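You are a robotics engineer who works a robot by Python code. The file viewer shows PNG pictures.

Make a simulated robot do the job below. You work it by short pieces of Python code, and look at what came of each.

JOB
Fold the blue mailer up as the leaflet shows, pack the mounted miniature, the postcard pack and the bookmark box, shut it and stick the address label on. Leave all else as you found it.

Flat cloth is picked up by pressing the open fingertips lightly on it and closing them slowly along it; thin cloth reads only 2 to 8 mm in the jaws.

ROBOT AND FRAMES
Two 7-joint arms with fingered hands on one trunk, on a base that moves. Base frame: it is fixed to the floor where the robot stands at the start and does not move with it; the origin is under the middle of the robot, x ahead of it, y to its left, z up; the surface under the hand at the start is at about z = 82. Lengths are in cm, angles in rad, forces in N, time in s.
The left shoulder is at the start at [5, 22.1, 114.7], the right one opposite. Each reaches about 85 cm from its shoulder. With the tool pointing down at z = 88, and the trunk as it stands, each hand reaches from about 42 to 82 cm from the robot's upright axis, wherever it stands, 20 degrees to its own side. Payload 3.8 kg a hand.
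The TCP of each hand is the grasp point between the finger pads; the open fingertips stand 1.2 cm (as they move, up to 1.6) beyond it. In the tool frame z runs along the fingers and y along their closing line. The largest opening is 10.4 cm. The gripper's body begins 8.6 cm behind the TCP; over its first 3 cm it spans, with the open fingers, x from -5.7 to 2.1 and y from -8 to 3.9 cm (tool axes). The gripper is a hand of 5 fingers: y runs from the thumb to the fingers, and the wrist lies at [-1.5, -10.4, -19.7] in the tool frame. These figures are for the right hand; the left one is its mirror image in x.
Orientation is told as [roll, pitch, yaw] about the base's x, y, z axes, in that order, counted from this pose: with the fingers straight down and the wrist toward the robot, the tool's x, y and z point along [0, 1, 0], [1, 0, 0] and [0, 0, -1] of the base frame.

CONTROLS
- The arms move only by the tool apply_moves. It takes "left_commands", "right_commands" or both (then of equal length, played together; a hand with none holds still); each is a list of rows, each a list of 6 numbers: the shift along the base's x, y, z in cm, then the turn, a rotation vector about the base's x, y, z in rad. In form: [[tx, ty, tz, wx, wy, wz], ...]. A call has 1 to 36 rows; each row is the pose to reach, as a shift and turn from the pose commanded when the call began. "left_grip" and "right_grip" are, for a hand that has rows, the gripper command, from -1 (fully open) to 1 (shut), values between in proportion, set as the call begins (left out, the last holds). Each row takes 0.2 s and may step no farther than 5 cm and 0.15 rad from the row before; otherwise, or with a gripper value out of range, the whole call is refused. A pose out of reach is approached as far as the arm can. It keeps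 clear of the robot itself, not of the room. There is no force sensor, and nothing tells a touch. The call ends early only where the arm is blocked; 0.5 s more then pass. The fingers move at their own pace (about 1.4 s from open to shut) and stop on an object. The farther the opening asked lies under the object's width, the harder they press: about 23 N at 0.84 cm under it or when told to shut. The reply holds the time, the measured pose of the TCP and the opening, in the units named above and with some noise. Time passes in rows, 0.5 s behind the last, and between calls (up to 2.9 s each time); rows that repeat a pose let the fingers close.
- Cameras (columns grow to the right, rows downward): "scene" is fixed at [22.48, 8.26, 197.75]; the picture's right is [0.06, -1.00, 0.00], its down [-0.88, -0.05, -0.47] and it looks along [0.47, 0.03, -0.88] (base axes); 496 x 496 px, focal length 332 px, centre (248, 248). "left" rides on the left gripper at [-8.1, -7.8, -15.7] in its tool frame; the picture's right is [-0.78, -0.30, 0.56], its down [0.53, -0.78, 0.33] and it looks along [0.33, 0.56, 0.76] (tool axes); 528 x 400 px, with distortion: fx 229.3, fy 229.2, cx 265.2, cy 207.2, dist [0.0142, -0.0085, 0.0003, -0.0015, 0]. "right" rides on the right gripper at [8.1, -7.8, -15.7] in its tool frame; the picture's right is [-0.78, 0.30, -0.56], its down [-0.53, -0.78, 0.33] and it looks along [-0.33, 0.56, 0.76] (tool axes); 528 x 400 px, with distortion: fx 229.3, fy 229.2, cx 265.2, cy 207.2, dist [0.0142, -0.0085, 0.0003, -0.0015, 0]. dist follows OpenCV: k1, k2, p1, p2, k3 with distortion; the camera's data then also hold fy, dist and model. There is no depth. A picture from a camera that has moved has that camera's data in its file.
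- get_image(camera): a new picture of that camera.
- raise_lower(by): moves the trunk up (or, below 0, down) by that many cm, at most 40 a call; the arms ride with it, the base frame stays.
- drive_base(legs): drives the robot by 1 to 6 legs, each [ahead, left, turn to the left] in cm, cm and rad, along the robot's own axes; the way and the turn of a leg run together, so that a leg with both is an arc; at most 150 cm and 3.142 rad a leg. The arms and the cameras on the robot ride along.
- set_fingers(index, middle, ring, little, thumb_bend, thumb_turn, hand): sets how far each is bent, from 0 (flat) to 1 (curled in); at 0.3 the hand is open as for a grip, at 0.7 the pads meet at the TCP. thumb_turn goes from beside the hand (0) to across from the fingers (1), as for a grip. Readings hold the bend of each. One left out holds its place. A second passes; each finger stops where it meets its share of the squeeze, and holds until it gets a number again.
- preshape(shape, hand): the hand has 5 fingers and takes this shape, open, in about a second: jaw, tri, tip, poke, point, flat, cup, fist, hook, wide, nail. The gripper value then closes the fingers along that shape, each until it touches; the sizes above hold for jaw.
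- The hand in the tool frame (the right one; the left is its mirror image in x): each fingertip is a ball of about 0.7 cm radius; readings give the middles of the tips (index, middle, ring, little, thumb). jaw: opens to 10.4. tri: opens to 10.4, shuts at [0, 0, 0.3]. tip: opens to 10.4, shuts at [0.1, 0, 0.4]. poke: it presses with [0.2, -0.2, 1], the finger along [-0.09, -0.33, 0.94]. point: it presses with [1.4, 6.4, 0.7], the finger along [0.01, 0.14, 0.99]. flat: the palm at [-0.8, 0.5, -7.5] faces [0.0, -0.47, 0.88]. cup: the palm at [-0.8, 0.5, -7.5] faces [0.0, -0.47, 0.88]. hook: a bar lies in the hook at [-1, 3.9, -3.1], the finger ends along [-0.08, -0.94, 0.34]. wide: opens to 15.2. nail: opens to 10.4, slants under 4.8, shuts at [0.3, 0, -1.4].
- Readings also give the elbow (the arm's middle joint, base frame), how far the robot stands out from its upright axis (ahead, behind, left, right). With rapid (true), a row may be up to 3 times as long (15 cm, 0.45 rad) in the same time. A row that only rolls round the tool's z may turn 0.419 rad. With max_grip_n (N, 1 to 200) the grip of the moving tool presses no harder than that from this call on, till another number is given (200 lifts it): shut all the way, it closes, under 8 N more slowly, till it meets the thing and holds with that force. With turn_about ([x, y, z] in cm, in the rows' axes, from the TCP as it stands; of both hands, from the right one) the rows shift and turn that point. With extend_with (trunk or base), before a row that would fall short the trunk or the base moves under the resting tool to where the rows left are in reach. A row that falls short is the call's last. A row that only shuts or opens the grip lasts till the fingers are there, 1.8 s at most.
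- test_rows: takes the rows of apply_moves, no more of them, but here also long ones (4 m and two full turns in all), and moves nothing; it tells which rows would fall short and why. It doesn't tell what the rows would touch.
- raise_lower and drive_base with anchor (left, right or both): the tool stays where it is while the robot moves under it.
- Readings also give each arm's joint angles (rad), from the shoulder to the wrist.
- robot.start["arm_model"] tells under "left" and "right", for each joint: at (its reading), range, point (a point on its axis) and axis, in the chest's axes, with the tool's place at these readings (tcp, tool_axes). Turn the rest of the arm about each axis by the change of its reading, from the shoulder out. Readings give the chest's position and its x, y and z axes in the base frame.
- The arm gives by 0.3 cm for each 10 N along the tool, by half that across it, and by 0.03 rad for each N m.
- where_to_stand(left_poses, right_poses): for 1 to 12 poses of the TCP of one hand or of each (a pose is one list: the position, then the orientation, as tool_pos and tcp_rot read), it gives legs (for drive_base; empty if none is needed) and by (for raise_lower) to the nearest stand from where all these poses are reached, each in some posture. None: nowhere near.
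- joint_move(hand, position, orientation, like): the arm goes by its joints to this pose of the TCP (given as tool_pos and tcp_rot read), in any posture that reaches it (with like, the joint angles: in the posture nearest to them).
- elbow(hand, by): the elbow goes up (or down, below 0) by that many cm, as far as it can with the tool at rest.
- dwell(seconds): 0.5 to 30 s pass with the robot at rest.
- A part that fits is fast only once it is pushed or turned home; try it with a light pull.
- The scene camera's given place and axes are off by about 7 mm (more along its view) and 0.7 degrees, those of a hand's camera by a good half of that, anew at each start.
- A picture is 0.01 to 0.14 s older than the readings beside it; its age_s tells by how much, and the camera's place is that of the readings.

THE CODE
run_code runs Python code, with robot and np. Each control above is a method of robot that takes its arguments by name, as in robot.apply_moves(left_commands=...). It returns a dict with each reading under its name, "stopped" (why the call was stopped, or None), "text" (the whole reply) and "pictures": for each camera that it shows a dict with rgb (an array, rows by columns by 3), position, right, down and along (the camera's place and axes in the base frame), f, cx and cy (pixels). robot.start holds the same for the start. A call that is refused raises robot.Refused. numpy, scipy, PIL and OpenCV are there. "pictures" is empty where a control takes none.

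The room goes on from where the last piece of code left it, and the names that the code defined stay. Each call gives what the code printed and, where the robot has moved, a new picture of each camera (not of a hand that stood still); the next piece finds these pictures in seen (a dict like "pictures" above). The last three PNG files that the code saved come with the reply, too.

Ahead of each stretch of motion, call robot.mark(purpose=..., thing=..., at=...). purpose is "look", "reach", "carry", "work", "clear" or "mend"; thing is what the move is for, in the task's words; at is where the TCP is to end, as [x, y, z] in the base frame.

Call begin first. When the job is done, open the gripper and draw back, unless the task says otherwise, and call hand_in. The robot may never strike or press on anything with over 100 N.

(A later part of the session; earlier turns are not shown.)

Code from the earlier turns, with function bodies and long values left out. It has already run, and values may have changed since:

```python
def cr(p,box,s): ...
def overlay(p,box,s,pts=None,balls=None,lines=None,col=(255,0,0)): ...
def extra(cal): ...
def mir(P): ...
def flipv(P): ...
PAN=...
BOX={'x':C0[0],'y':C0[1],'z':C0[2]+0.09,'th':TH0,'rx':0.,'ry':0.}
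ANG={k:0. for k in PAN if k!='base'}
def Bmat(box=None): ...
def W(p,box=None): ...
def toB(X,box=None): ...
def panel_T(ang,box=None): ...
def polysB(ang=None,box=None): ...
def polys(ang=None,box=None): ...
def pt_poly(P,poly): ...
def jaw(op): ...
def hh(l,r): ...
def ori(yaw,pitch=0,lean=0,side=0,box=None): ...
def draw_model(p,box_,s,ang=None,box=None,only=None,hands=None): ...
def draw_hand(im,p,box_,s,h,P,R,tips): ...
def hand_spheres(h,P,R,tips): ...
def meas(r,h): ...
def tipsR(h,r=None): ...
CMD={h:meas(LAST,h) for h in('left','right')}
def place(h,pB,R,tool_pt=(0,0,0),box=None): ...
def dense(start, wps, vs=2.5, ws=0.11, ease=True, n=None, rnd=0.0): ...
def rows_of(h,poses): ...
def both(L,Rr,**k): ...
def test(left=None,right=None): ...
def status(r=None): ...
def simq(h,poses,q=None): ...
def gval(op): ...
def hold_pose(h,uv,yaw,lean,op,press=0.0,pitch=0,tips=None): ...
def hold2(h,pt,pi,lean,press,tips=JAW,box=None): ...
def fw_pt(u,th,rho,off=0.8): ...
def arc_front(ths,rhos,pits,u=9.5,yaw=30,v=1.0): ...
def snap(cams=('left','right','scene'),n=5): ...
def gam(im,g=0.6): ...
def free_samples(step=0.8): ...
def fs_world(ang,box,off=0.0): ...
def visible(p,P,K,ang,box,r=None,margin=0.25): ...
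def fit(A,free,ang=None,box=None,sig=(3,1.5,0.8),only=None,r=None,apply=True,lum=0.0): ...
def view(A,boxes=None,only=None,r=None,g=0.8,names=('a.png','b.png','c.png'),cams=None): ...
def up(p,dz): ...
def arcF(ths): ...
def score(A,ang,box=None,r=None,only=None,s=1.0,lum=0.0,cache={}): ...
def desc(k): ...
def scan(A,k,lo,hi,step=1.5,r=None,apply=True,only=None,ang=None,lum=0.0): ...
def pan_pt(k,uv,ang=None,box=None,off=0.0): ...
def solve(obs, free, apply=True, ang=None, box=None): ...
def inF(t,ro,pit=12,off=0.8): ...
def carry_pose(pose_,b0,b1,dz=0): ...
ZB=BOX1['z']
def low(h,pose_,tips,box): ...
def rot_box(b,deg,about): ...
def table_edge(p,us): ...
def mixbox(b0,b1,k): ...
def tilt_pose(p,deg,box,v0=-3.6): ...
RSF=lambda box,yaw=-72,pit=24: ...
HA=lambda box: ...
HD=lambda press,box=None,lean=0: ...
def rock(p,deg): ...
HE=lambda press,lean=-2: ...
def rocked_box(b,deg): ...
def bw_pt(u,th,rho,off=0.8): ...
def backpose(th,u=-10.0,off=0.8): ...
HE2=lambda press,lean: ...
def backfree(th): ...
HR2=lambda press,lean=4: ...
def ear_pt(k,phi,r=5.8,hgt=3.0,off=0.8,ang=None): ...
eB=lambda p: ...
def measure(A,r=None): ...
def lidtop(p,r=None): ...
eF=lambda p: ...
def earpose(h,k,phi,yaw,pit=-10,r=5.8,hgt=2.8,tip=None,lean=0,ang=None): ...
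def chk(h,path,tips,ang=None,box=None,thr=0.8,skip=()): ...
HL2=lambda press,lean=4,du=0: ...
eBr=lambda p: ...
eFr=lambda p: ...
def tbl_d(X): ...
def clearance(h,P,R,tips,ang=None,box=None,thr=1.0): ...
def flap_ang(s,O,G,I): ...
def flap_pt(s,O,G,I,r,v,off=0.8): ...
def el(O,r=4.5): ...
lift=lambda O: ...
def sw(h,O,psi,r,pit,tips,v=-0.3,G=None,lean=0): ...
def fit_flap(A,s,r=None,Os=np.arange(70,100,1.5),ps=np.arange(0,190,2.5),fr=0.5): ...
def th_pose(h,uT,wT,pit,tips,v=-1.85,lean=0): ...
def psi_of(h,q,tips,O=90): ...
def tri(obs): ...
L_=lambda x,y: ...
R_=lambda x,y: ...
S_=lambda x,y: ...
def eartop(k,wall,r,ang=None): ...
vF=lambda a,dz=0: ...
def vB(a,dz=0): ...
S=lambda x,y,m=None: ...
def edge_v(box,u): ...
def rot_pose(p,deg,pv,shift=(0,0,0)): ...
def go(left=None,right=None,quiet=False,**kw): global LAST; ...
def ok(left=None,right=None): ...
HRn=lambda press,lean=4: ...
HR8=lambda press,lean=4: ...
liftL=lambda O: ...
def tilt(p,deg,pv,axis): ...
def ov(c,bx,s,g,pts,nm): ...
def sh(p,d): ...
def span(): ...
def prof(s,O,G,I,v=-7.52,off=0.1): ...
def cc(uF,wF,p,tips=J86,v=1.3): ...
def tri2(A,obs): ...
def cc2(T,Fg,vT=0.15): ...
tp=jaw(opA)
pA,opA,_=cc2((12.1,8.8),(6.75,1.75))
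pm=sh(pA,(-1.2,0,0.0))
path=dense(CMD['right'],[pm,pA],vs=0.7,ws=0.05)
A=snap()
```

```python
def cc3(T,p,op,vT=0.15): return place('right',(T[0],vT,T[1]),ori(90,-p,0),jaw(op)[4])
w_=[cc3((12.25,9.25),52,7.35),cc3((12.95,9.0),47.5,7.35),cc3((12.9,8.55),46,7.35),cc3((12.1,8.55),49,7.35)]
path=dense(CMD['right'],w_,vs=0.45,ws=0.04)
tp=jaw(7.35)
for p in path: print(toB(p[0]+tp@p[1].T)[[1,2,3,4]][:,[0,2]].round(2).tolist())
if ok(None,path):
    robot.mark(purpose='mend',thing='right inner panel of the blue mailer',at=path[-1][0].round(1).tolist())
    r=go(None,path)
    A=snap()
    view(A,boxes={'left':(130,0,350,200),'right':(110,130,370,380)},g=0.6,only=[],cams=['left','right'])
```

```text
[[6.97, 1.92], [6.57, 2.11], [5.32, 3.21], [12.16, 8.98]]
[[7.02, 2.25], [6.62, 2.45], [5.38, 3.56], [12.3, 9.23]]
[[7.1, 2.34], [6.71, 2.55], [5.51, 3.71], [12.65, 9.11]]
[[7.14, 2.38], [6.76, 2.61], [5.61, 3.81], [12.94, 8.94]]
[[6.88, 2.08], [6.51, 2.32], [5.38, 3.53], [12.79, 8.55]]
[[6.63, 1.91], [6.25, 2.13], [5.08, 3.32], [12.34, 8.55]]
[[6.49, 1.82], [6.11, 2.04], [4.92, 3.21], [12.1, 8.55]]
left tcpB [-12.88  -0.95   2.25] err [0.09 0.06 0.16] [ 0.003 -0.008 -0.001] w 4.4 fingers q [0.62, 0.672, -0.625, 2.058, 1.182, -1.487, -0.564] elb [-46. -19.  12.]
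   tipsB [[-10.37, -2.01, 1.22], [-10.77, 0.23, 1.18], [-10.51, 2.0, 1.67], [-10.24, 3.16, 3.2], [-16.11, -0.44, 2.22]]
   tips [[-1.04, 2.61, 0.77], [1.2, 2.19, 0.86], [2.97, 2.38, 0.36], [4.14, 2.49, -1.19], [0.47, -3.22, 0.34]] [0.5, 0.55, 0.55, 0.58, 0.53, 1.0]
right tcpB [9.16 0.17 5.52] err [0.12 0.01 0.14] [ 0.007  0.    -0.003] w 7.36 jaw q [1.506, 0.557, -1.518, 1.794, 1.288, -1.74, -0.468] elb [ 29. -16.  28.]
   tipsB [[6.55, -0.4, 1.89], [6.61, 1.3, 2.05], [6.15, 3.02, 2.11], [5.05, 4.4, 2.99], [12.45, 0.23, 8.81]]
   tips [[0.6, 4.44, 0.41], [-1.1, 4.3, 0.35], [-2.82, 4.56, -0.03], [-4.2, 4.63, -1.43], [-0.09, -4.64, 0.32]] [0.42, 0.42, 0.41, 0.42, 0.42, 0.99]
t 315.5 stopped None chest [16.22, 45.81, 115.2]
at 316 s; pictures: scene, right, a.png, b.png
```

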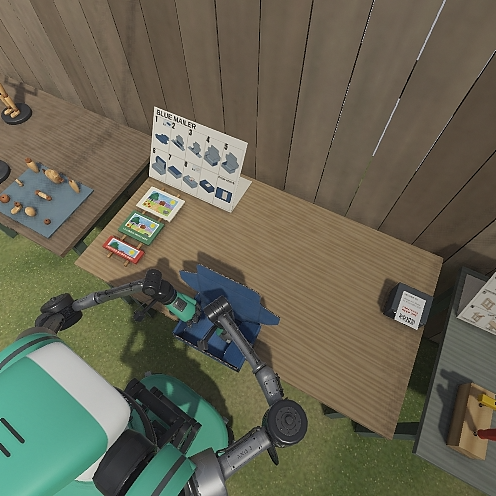

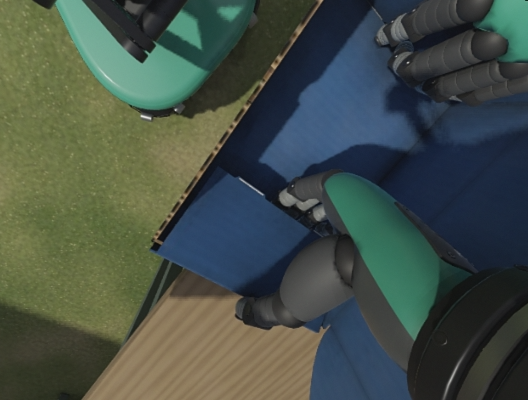

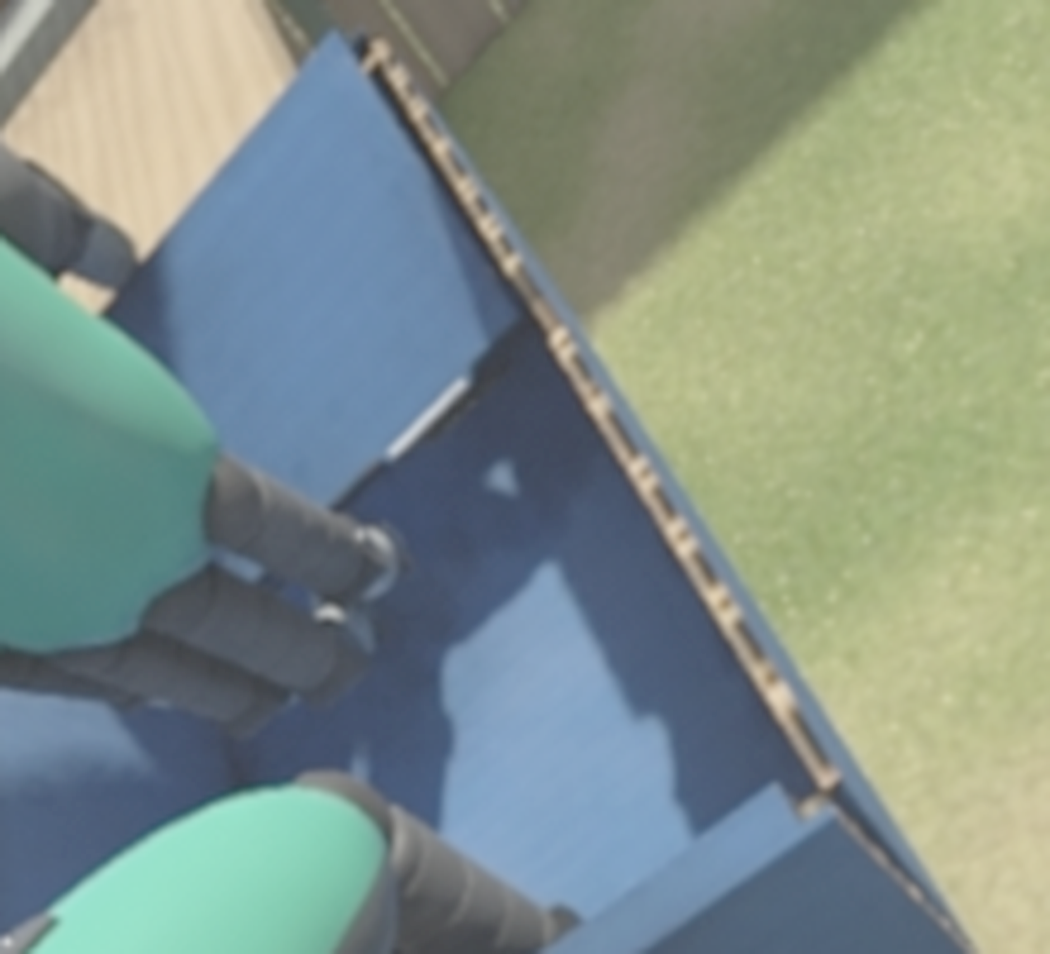

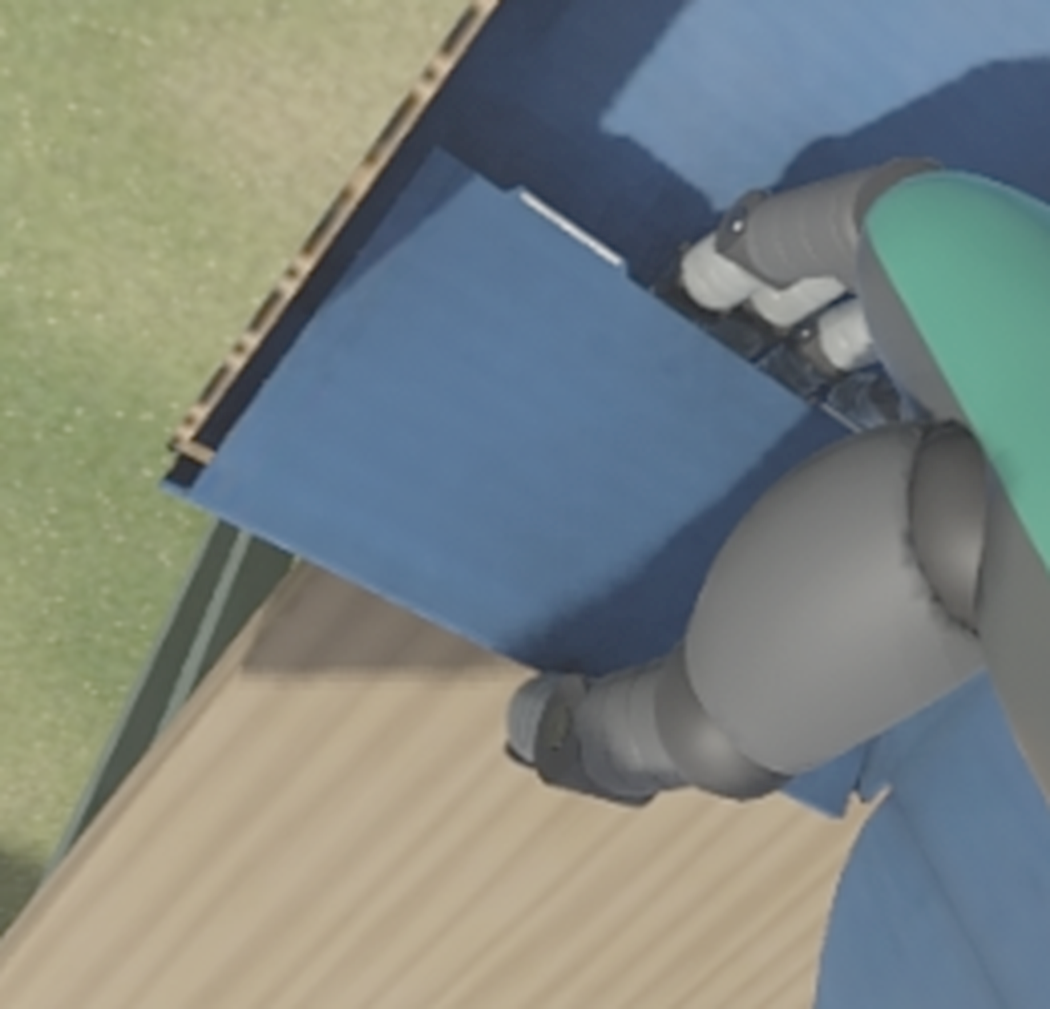

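```python
def lp(x,y): return (130+x/4.773-.5,y/4.773-.5)
def rp(x,y): return (110+x/4.038-.5,130+y/4.038-.5)
for nm,obs in dict(top={'left':lp(335,29),'right':rp(186,494)},tabF={'left':lp(466,381),'right':rp(521,196)},tabB={'left':lp(391,455),'right':rp(621,264)},corner={'left':lp(521,318),'right':rp(437,147)},ear={'left':lp(378,45),'right':rp(181,441)}).items():
    X,e=tri2(A,obs); print(nm,toB(X).round(2),e)
gam(cr(A['right'],(135,215,195,275),16),0.6).save('a.png')
gam(cr(A['left'],(175,0,235,45),16),0.6).save('b.png')
print({k:PAN[k] for k in ('EFr','Or','Gr','Ir')})
```

```text
top [12.1  -7.38  7.85] [0.13, 0.13]
tabF [ 5.68 -5.25  3.82] [0.17, 0.17]
tabB [ 5.63 -2.8   3.87] [0.17, 0.17]
corner [ 5.83 -7.07  3.85] [0.16, 0.16]
ear [11.73 -7.91  7.17] [0.14, 0.14]
{'EFr': ('F', (11.72, 0), (0, -1), [(11.72, -8.1), (18.7, -8.1), (19.14, -8.55), (19.14, -13.5), (16.9, -14.7), (11.72, -15.15)]), 'Or': ('base', (12.03, 0), (0, -1), [(12.03, -7.85), (19.65, -7.85), (19.65, 7.85), (12.03, 7.85)]), 'Gr': ('Or', (19.65, 0), (0, -1), [(19.65, -7.52), (20.35, -7.52), (20.35, 7.52), (19.65, 7.52)]), 'Ir': ('Gr', (20.35, 0), (0, -1), [(20.35, -7.5), (27.65, -7.22), (27.65, 7.22), (20.35, 7.5)])}
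at 316 s; pictures: a.png, b.png
```

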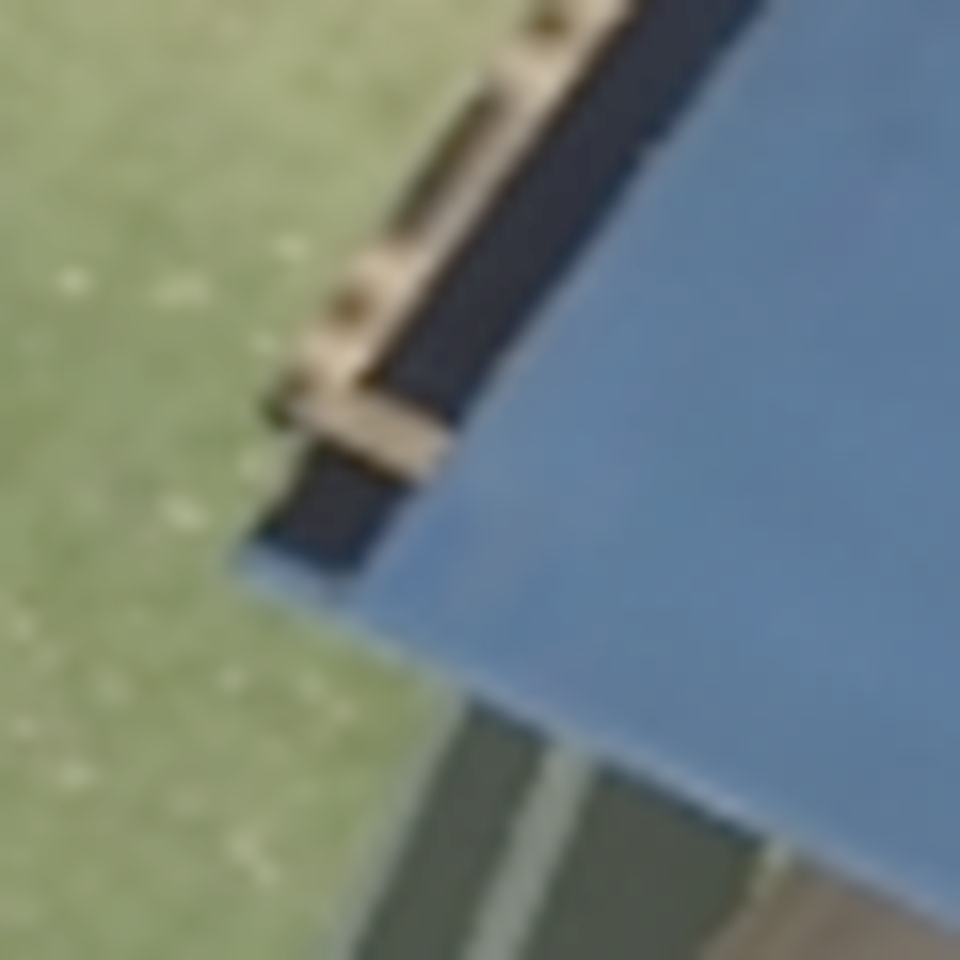

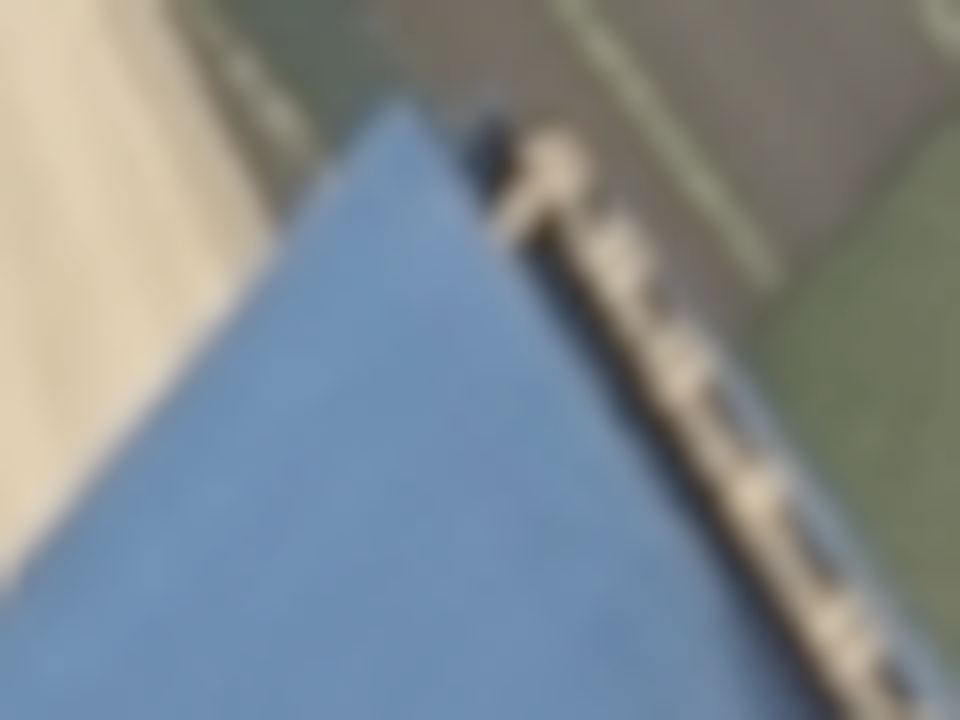

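```python
op=6.45
w_=[cc3((12.05,9.2),50,op),cc3((11.85,8.95),50,op),cc3((11.75,8.6),50,op),cc3((11.2,8.45),50,op),cc3((11.05,7.75),49,op)]
path=dense(CMD['right'],w_,vs=0.3,ws=0.04)
tp=jaw(op)
print(len(path))
if ok(None,path):
    robot.mark(purpose='mend',thing='right inner panel of the blue mailer',at=path[-1][0].round(1).tolist())
    r=go(None,path,right_grip=gval(op))
    A=snap()
    view(A,boxes={'left':(130,0,350,200),'right':(110,130,370,380)},g=0.6,only=[],cams=['left','right'])
```

```text
12
left tcpB [-12.89  -0.95   2.25] err [0.08 0.06 0.16] [ 0.003 -0.008  0.001] w 4.4 fingers q [0.62, 0.672, -0.627, 2.056, 1.182, -1.487, -0.564] elb [-46. -19.  12.]
   tipsB [[-10.37, -2.01, 1.22], [-10.78, 0.23, 1.18], [-10.53, 2.0, 1.67], [-10.26, 3.16, 3.2], [-16.12, -0.45, 2.22]]
   tips [[-1.04, 2.61, 0.77], [1.2, 2.19, 0.86], [2.97, 2.38, 0.36], [4.14, 2.49, -1.19], [0.47, -3.22, 0.34]] [0.5, 0.55, 0.55, 0.58, 0.53, 1.0]
right tcpB [8.23 0.12 5.18] err [-0.04 -0.04  0.26] [ 0.003 -0.004 -0.002] w 6.55 jaw q [1.497, 0.529, -1.518, 1.78, 1.283, -1.744, -0.456] elb [ 28. -15.  27.]
   tipsB [[6.02, -0.45, 1.97], [5.97, 1.27, 1.99], [5.69, 2.95, 2.08], [4.57, 4.33, 2.86], [11.3, 0.05, 8.36]]
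   tips [[0.59, 3.87, 0.42], [-1.13, 3.89, 0.37], [-2.81, 4.01, 0.1], [-4.2, 4.16, -1.25], [0.06, -4.42, 0.25]] [0.45, 0.45, 0.45, 0.45, 0.45, 0.99]
t 318.5 stopped None chest [16.2, 45.83, 115.2]
at 318 s; pictures: scene, right, a.png, b.png
```

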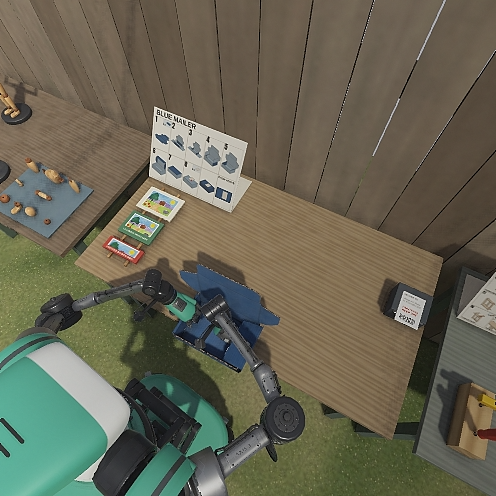

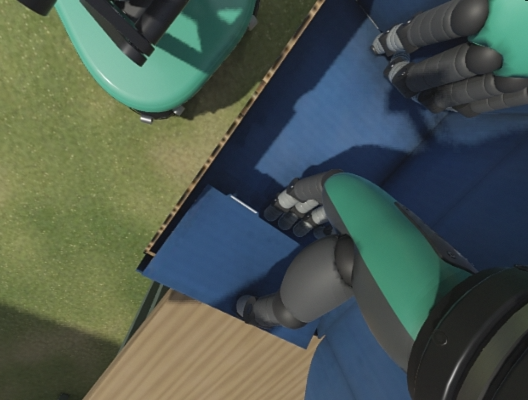

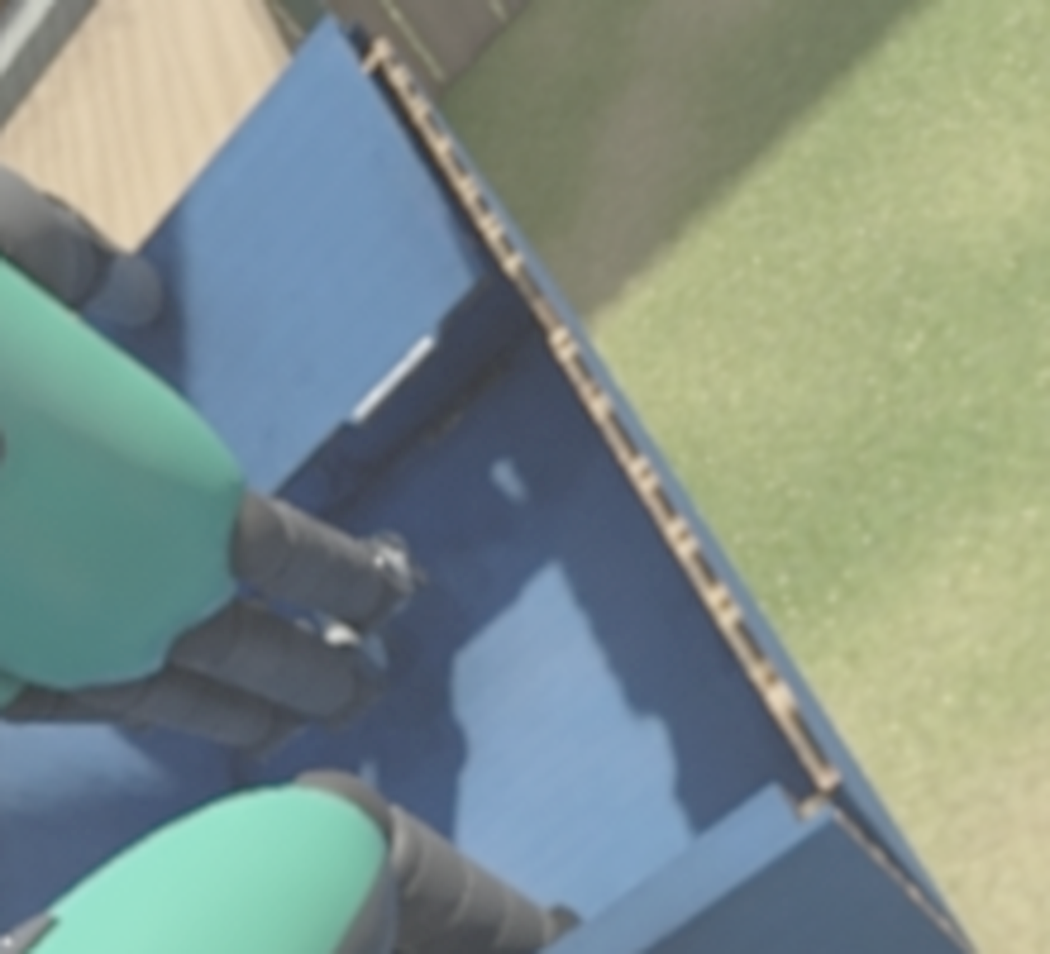

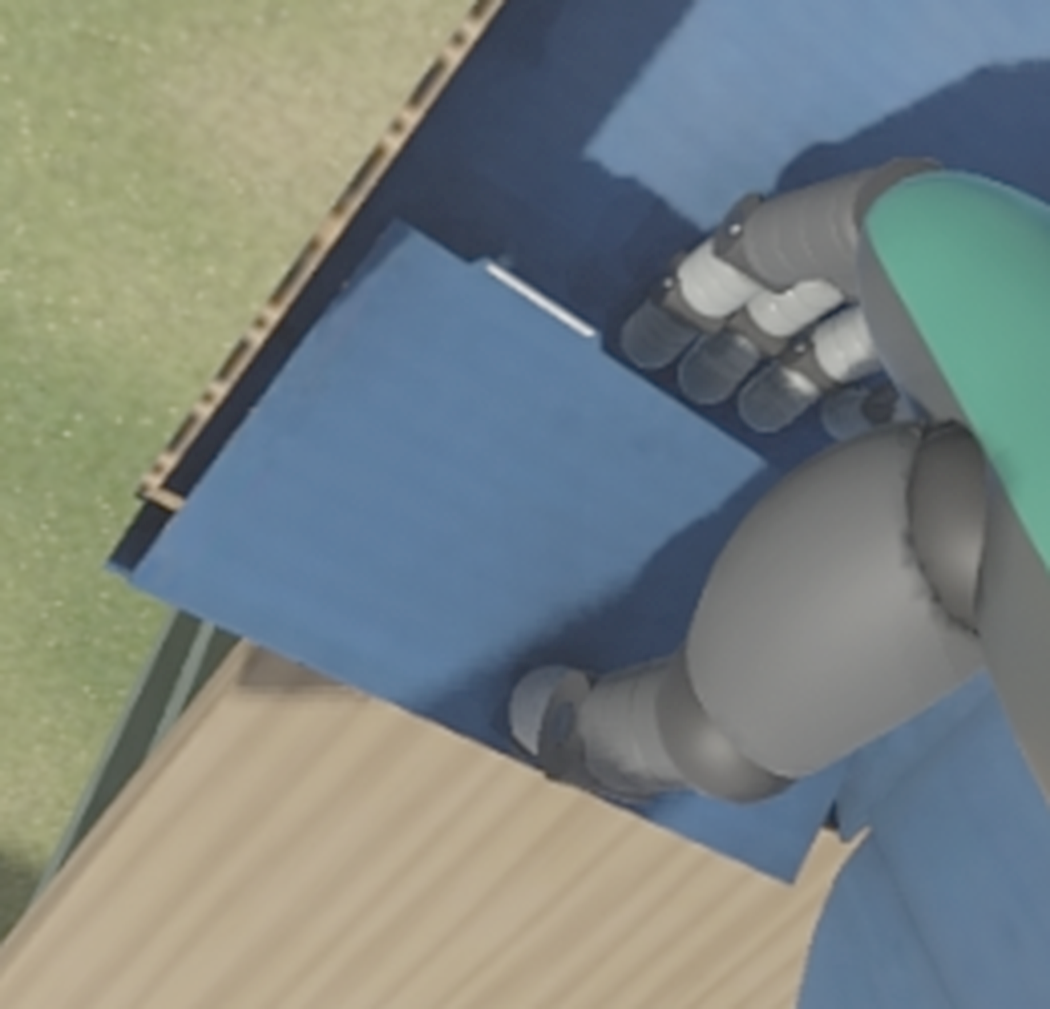

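```python
op=6.45
w_=[cc3((11.5,9.05),50,op)+(0.7,),cc3((12.7,9.45),50,op)+(0.8,),cc3((13.8,9.2),49,op)+(0.8,),cc3((14.0,8.35),48,op)+(0.7,),cc3((13.2,8.4),49,op)+(0.5,),cc3((12.2,8.6),50,op)+(0.45,),cc3((11.5,8.6),50,op)+(0.35,),cc3((10.9,8.5),50,op)+(0.3,)]
path=dense(CMD['right'],w_,vs=0.5,ws=0.04)
pl=dense(CMD['left'],[sh(CMD['left'],(0.05,0,-0.7))],n=4)
print(len(path))
if ok(pl+[pl[-1]]*(len(path)-4),path):
    robot.mark(purpose='mend',thing='right inner panel of the blue mailer',at=path[-1][0].round(1).tolist())
    r=go(pl,path)
    A=snap()
    view(A,boxes={'left':(130,0,350,200),'right':(110,130,370,380)},g=0.6,only=[],cams=['left','right'])
```

```text
16
left tcpB [-12.31  -1.05   2.07] err [ 0.6  -0.04  0.68] [ 0.011 -0.018 -0.001] w 4.41 fingers q [0.614, 0.668, -0.627, 2.056, 1.178, -1.47, -0.571] elb [-46. -19.  12.]
   tipsB [[-9.79, -2.11, 1.06], [-10.02, 0.16, 1.06], [-9.94, 1.9, 1.53], [-9.69, 3.05, 3.08], [-15.55, -0.55, 2.01]]
   tips [[-1.04, 2.61, 0.77], [1.23, 2.36, 0.82], [2.97, 2.38, 0.36], [4.14, 2.49, -1.19], [0.47, -3.22, 0.34]] [0.5, 0.55, 0.55, 0.58, 0.53, 1.0]
right tcpB [8.3  0.19 5.72] err [0.13 0.02 0.1 ] [ 0.003 -0.     0.005] w 6.27 jaw q [1.515, 0.517, -1.527, 1.777, 1.292, -1.758, -0.45] elb [ 28. -15.  27.]
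   tipsB [[6.13, -0.41, 2.48], [6.08, 1.31, 2.5], [5.78, 2.99, 2.59], [4.91, 4.39, 3.37], [11.05, 0.18, 8.51]]
   tips [[0.59, 3.87, 0.42], [-1.13, 3.89, 0.37], [-2.81, 4.01, 0.1], [-4.21, 3.97, -1.07], [0.01, -3.91, 0.31]] [0.45, 0.45, 0.45, 0.46, 0.47, 1.0]
t 322.0 stopped None chest [16.19, 45.82, 115.25]
at 322 s; pictures: scene, right, left, a.png, b.png
```

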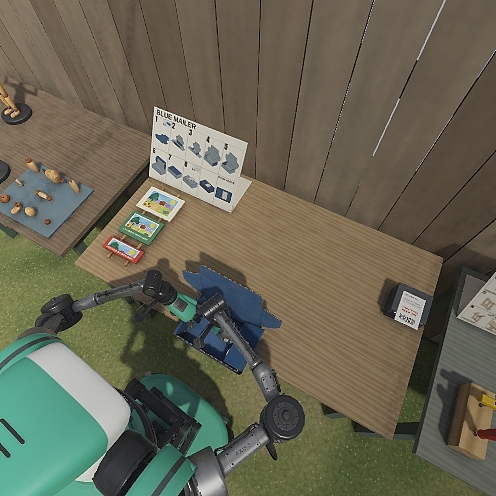

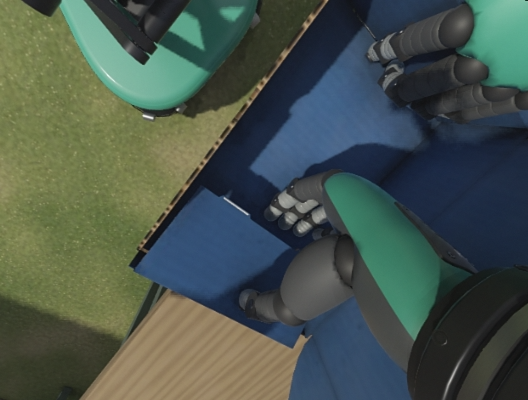

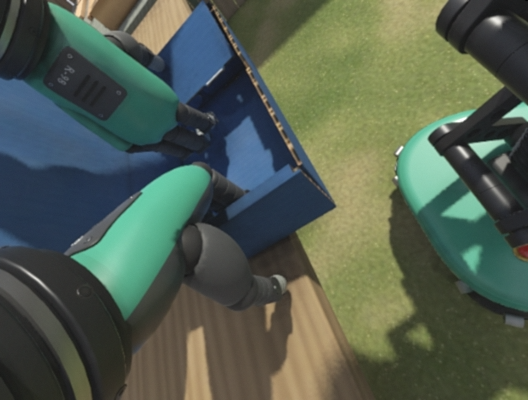

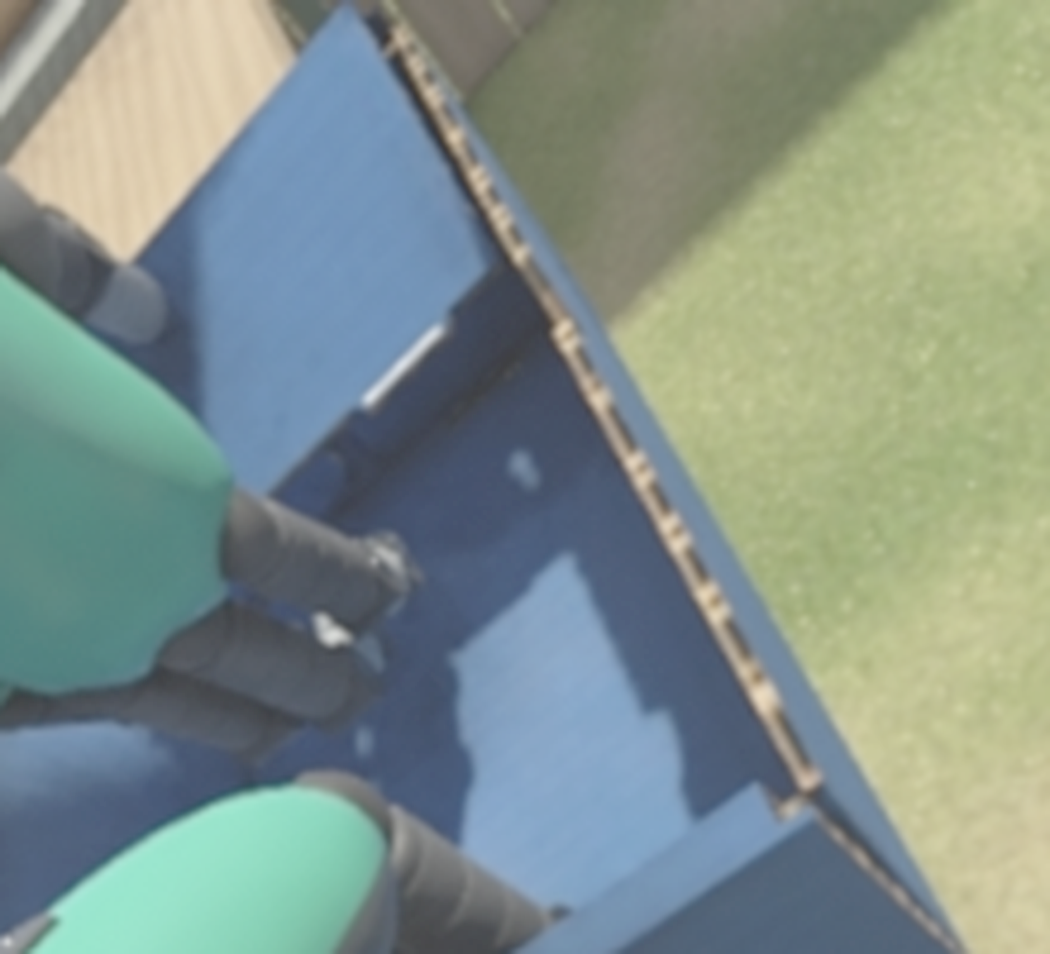

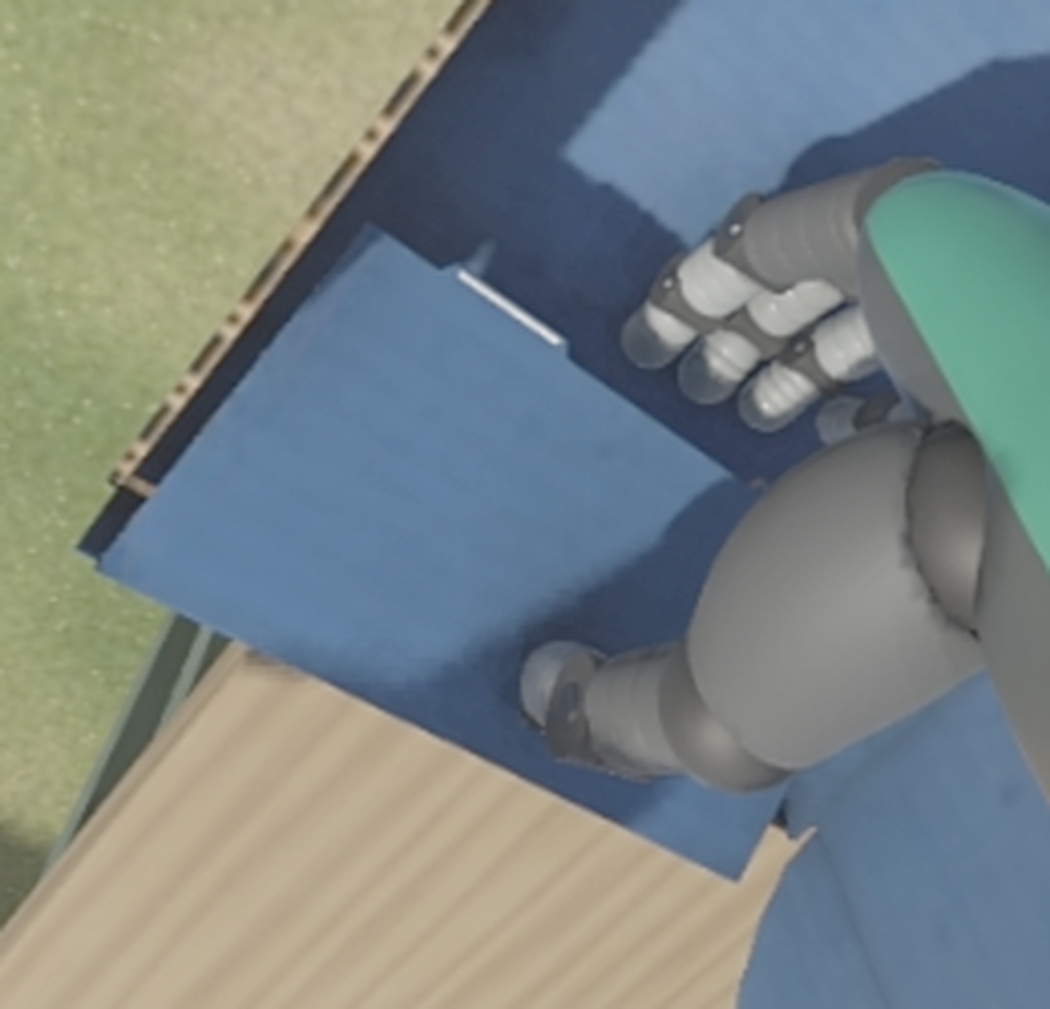

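```python
ANG.update(Or=80,Gr=62,Ir=62)
a,b=fit(A,['pose'],sig=(1.2,0.7),only=[k for k in PAN if k not in('Or','Gr','Ir')]+['base'] if False else None,apply=False)
print(toB([b['x'],b['y'],ZB]))
BOX.update(b)
for nm,obs in dict(top={'left':lp(345,3),'right':rp(98,568)},walltop={'left':lp(372,5),'right':rp(77,549)},tabF={'left':lp(443,328),'right':rp(460,272)},tabB={'left':lp(366,405),'right':rp(561,342)},corner={'left':lp(497,263),'right':rp(371,224)},ear={'left':lp(399,35),'right':rp(118,478)}).items():
    X,e=tri2(A,obs); print(nm,toB(X).round(2),e)
view(A,boxes={'left':(130,0,350,220),'right':(110,0,410,380)},g=0.6)
status()
```

```text
fit {'x': 49.27, 'y': 20.18, 'th': -0.45} th deg -25.81 score 21.04
[ 0.527 -0.159  0.   ]
top [12.98 -7.28  7.84] [0.04, 0.04]
walltop [13.27 -7.71  7.33] [0.04, 0.04]
tabF [ 6.   -5.17  4.88] [0.1, 0.1]
tabB [ 5.99 -2.72  4.91] [0.08, 0.08]
corner [ 6.21 -6.97  4.92] [0.06, 0.06]
ear [11.84 -7.87  7.06] [0.04, 0.04]
left tcpB [-12.81  -1.24   2.07] err [ 0.6  -0.03  0.68] [ 0.011 -0.018 -0.001] w 4.41 fingers q [0.614, 0.668, -0.627, 2.056, 1.178, -1.47, -0.571] elb [-46. -20.  12.]
   tipsB [[-10.26, -2.23, 1.06], [-10.55, 0.04, 1.06], [-10.52, 1.77, 1.53], [-10.3, 2.93, 3.08], [-16.06, -0.82, 2.01]]
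   tips [[-1.04, 2.61, 0.77], [1.23, 2.36, 0.82], [2.97, 2.38, 0.36], [4.14, 2.49, -1.19], [0.47, -3.22, 0.34]] [0.5, 0.55, 0.55, 0.58, 0.53, 1.0]
right tcpB [7.76 0.55 5.72] err [0.13 0.03 0.1 ] [ 0.003 -0.     0.005] w 6.27 jaw q [1.515, 0.517, -1.527, 1.777, 1.292, -1.758, -0.45] elb [ 28. -14.  27.]
   tipsB [[5.61, -0.1, 2.48], [5.51, 1.62, 2.5], [5.17, 3.29, 2.59], [4.25, 4.66, 3.37], [10.51, 0.62, 8.51]]
   tips [[0.59, 3.87, 0.42], [-1.13, 3.89, 0.37], [-2.81, 4.01, 0.1], [-4.21, 3.97, -1.07], [0.01, -3.91, 0.31]] [0.45, 0.45, 0.45, 0.46, 0.47, 1.0]
t 322.0 stopped None chest [16.19, 45.82, 115.25]
at 322 s; pictures: a.png, b.png, c.png
```

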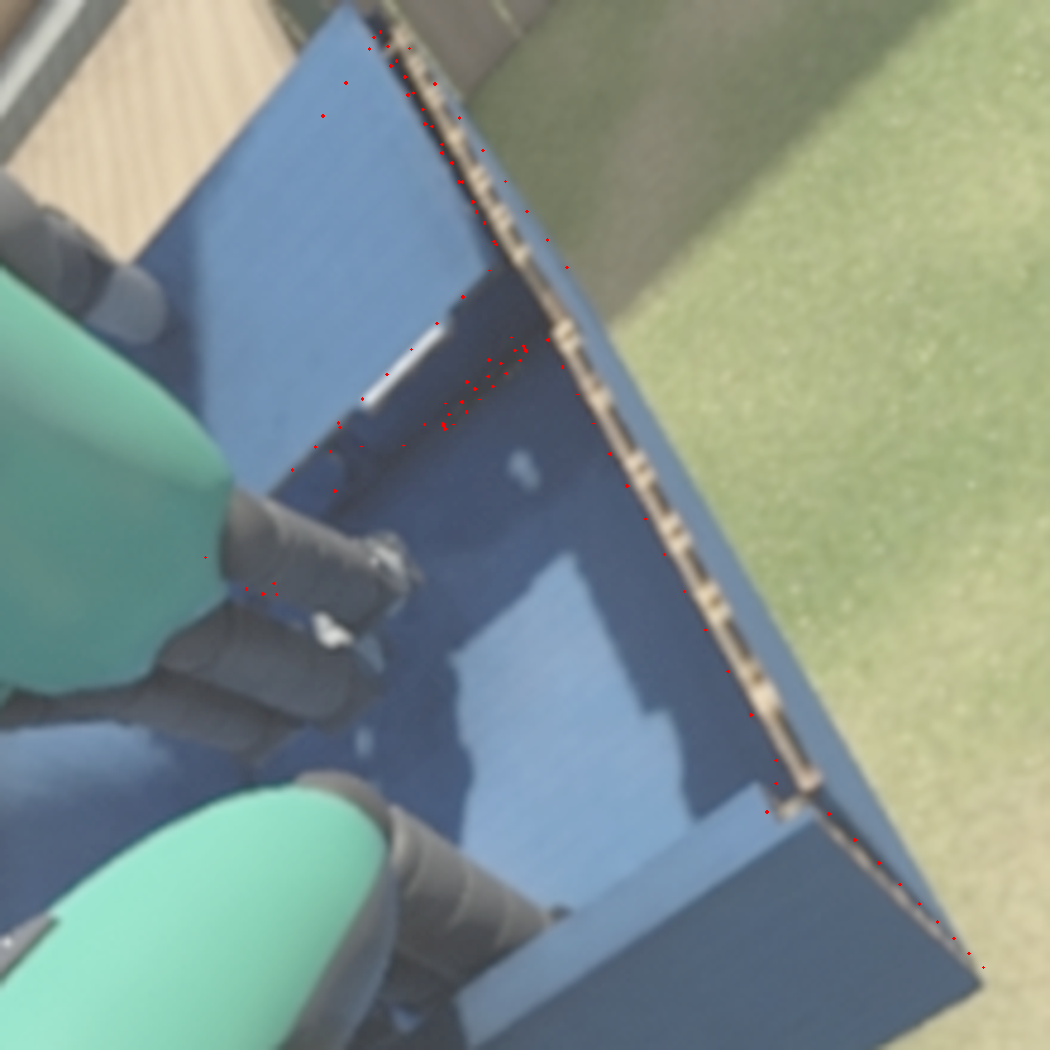

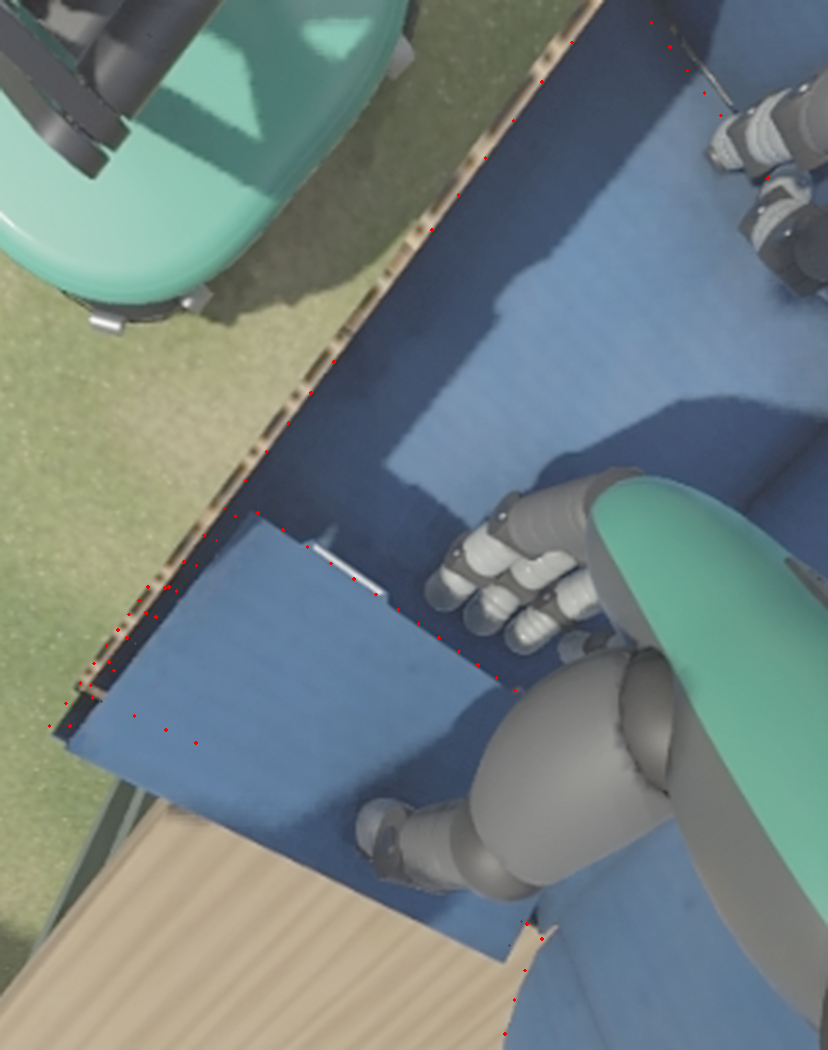

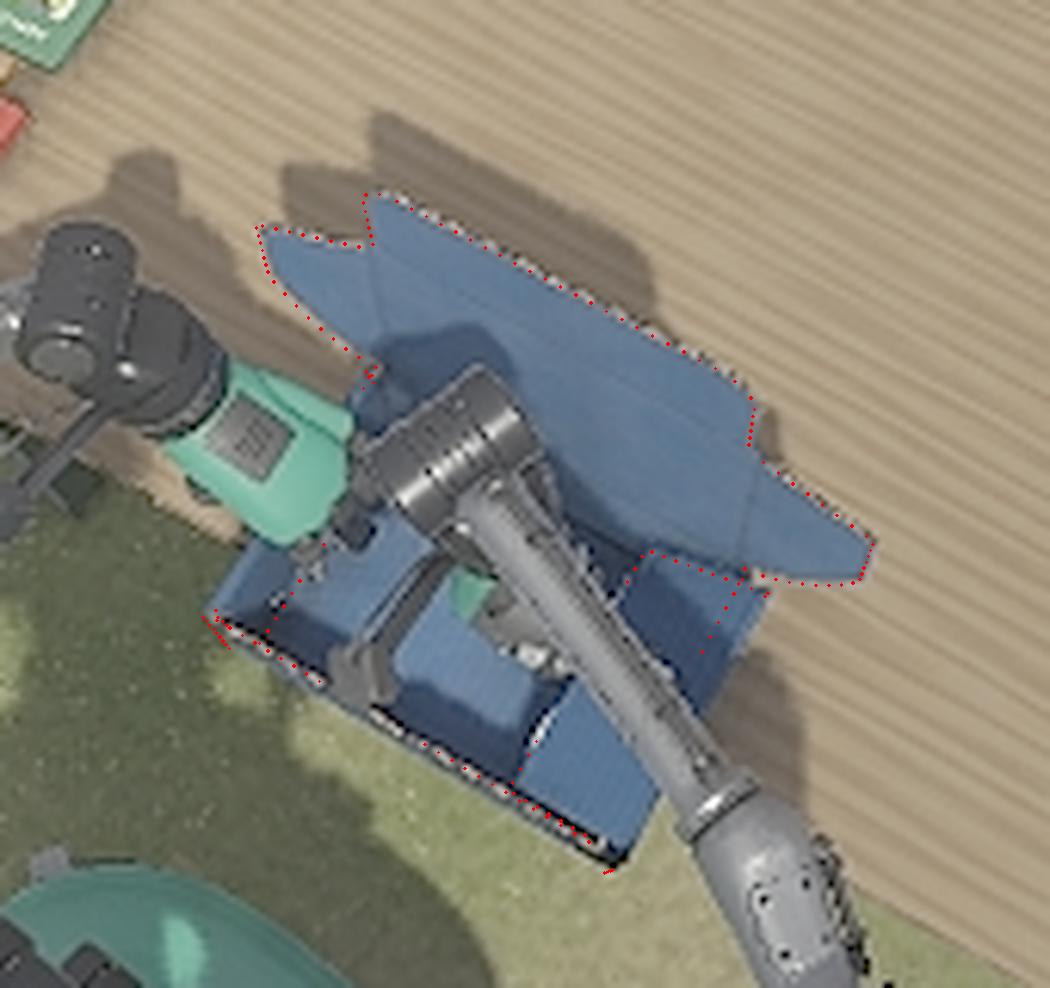

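```python
ANG.update(Or=80,Gr=42,Ir=82)
print(toB(pan_pt('Ir',(20.35,0))).round(2),toB(pan_pt('Ir',(27.65,0))).round(2))
op=7.6
w_=[cc3((11.3,9.3),51,op)+(0.8,),cc3((12.9,9.6),50,op)+(0.8,),cc3((14.1,9.1),47,op)+(0.8,),cc3((14.4,8.4),44,op)+(0.7,)]
path=dense(CMD['right'],w_,vs=0.5,ws=0.05)
tp=jaw(op)
for p in path: print(toB(p[0]+tp@p[1].T)[[1,2,3,4]][:,[0,2]].round(2).tolist())
print(chk('right',path,tp,thr=1.0)); print(ok(None,path))
op2=6.45
w2=[cc3((13.3,8.3),48,op2)+(0.6,),cc3((12.3,8.65),50,op2)+(0.5,),cc3((11.55,8.75),50,op2)+(0.3,)]
path2=dense(path[-1],w2,vs=0.5,ws=0.05); tp=jaw(op2)
for p in [path[-1]]+path2: print(toB(p[0]+tp@p[1].T)[[1,2,3,4]][:,[0,2]].round(2).tolist())
print(chk('right',[path[-1]],tp,thr=1.0))
```

```text
[12.98 -0.    8.1 ] [ 6.31 -0.    5.13]
[[5.36, 2.03], [4.94, 2.25], [3.7, 3.4], [10.97, 9.1]]
[[5.96, 2.23], [5.57, 2.44], [4.34, 3.59], [11.5, 9.34]]
[[6.68, 2.43], [6.29, 2.64], [5.07, 3.8], [12.28, 9.48]]
[[7.37, 2.55], [6.99, 2.77], [5.79, 3.94], [13.07, 9.53]]
[[7.97, 2.41], [7.59, 2.65], [6.43, 3.86], [13.92, 9.17]]
[[8.07, 2.16], [7.7, 2.41], [6.59, 3.67], [14.28, 8.69]]
[[8.05, 2.01], [7.69, 2.26], [6.61, 3.55], [14.4, 8.4]]
{('Ir', 'thumb'): (0.4, 6), ('Gr', 'thumb'): (0.4, 6), ('Ir', 'index'): (-0.25, 4), ('Ir', 'ring'): (0.61, 4), ('Ir', 'little'): (-0.07, 5), ('Or', 'thumb'): (0.6, 6), ('Ir', 'middle'): (0.81, 4)}
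True
[[8.46, 2.41], [8.1, 2.66], [7.03, 3.86], [14.0, 8.0]]
[[8.38, 2.39], [8.01, 2.63], [6.92, 3.81], [13.8, 8.09]]
[[8.22, 2.35], [7.84, 2.58], [6.71, 3.71], [13.43, 8.25]]
[[7.9, 2.39], [7.52, 2.61], [6.36, 3.72], [12.97, 8.42]]
[[7.53, 2.47], [7.15, 2.69], [5.97, 3.78], [12.5, 8.58]]
[[7.23, 2.53], [6.84, 2.74], [5.65, 3.82], [12.15, 8.67]]
[[6.96, 2.56], [6.58, 2.77], [5.39, 3.86], [11.89, 8.7]]
[[6.74, 2.59], [6.36, 2.8], [5.17, 3.89], [11.67, 8.73]]
[[6.63, 2.61], [6.24, 2.82], [5.05, 3.9], [11.55, 8.75]]
{('Or', 'thumb'): (0.04, 0), ('Gr', 'thumb'): (-0.1, 0), ('Ir', 'index'): (-0.41, 0), ('Ir', 'middle'): (0.62, 0), ('Ir', 'ring'): (0.44, 0), ('Ir', 'little'): (-0.41, 0), ('Ir', 'thumb'): (-0.1, 0)}
at 322 s; pictures: scene
```

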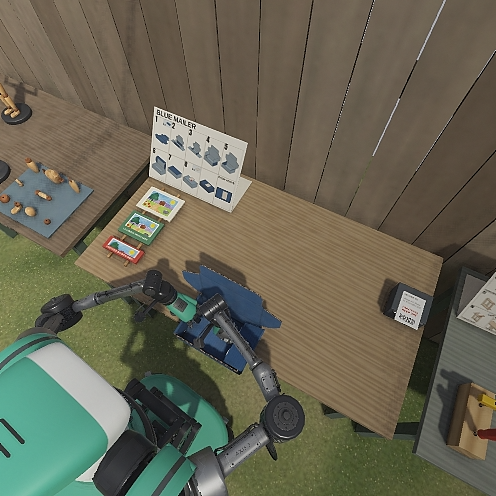

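```python
op=8.8
w_=[cc3((11.5,9.45),50,op)+(0.8,),cc3((12.9,9.6),48,op)+(0.8,),cc3((14.1,9.1),44,op)+(0.8,),cc3((14.35,8.4),41,op)+(0.7,),cc3((13.2,8.45),41.5,op)+(0.6,),cc3((12.1,8.7),43,op)+(0.45,)]
path=dense(CMD['right'],w_,vs=0.5,ws=0.05)
tp=jaw(op)
for p in path: print(toB(p[0]+tp@p[1].T)[[1,2,3,4]][:,[0,2]].round(2).tolist())
print(chk('right',path[:8],tp,thr=1.0))
if ok(None,path):
    robot.mark(purpose='mend',thing='right inner panel of the blue mailer',at=path[-1][0].round(1).tolist())
    r=go(None,path,right_grip=gval(op))
    A=snap()
    view(A,boxes={'left':(130,0,350,200),'right':(110,130,370,380)},g=0.6,only=[],cams=['left','right'])
```

```text
[[4.93, 1.49], [4.52, 1.71], [3.27, 2.96], [11.34, 9.43]]
[[5.46, 1.63], [5.07, 1.86], [3.85, 3.12], [11.95, 9.5]]
[[6.11, 1.85], [5.72, 2.08], [4.52, 3.37], [12.74, 9.58]]
[[6.59, 1.88], [6.22, 2.13], [5.08, 3.47], [13.54, 9.33]]
[[6.88, 1.79], [6.51, 2.06], [5.44, 3.45], [14.17, 8.91]]
[[6.7, 1.56], [6.35, 1.84], [5.32, 3.27], [14.25, 8.4]]
[[6.16, 1.55], [5.8, 1.83], [4.77, 3.25], [13.68, 8.43]]
[[5.64, 1.55], [5.29, 1.83], [4.25, 3.24], [13.13, 8.47]]
[[5.27, 1.57], [4.91, 1.84], [3.86, 3.25], [12.68, 8.57]]
[[4.95, 1.59], [4.59, 1.86], [3.52, 3.26], [12.3, 8.65]]
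[[4.78, 1.6], [4.42, 1.87], [3.35, 3.26], [12.1, 8.7]]
{('base', 'index'): (0.8, 0), ('base', 'middle'): (0.71, 0), ('base', 'ring'): (0.93, 0), ('tbl', 'index'): (0.98, 0), ('tbl', 'middle'): (0.89, 0), ('Gr', 'thumb'): (-0.38, 7), ('Ir', 'thumb'): (-0.38, 7), ('Ir', 'index'): (0.34, 4), ('Or', 'thumb'): (0.2, 6), ('Ir', 'little'): (0.87, 4)}
left tcpB [-12.81  -1.24   2.07] err [ 0.6  -0.03  0.68] [ 0.011 -0.018 -0.001] w 4.41 fingers q [0.614, 0.668, -0.627, 2.056, 1.178, -1.47, -0.571] elb [-46. -20.  12.]
   tipsB [[-10.26, -2.23, 1.06], [-10.55, 0.04, 1.06], [-10.52, 1.77, 1.53], [-10.3, 2.93, 3.08], [-16.06, -0.82, 2.01]]
   tips [[-1.04, 2.61, 0.77], [1.23, 2.36, 0.82], [2.97, 2.38, 0.36], [4.14, 2.49, -1.19], [0.47, -3.22, 0.34]] [0.5, 0.55, 0.55, 0.58, 0.53, 1.0]
right tcpB [8.25 0.26 5.44] err [0.03 0.09 0.07] [0.005 0.007 0.001] w 8.9 jaw q [1.475, 0.62, -1.464, 1.833, 1.328, -1.674, -0.473] elb [ 31. -16.  27.]
   tipsB [[4.75, -0.38, 1.68], [4.74, 1.38, 1.64], [4.46, 3.02, 1.91], [3.43, 4.52, 3.2], [12.36, 0.19, 8.82]]
   tips [[0.65, 5.11, 0.4], [-1.11, 5.15, 0.43], [-2.75, 5.18, 0.05], [-4.26, 5.07, -1.59], [0.05, -5.32, 0.29]] [0.36, 0.36, 0.36, 0.37, 0.36, 0.98]
t 325.4 stopped None chest [16.18, 45.82, 115.25]
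at 326 s; pictures: scene, right, a.png, b.png
```

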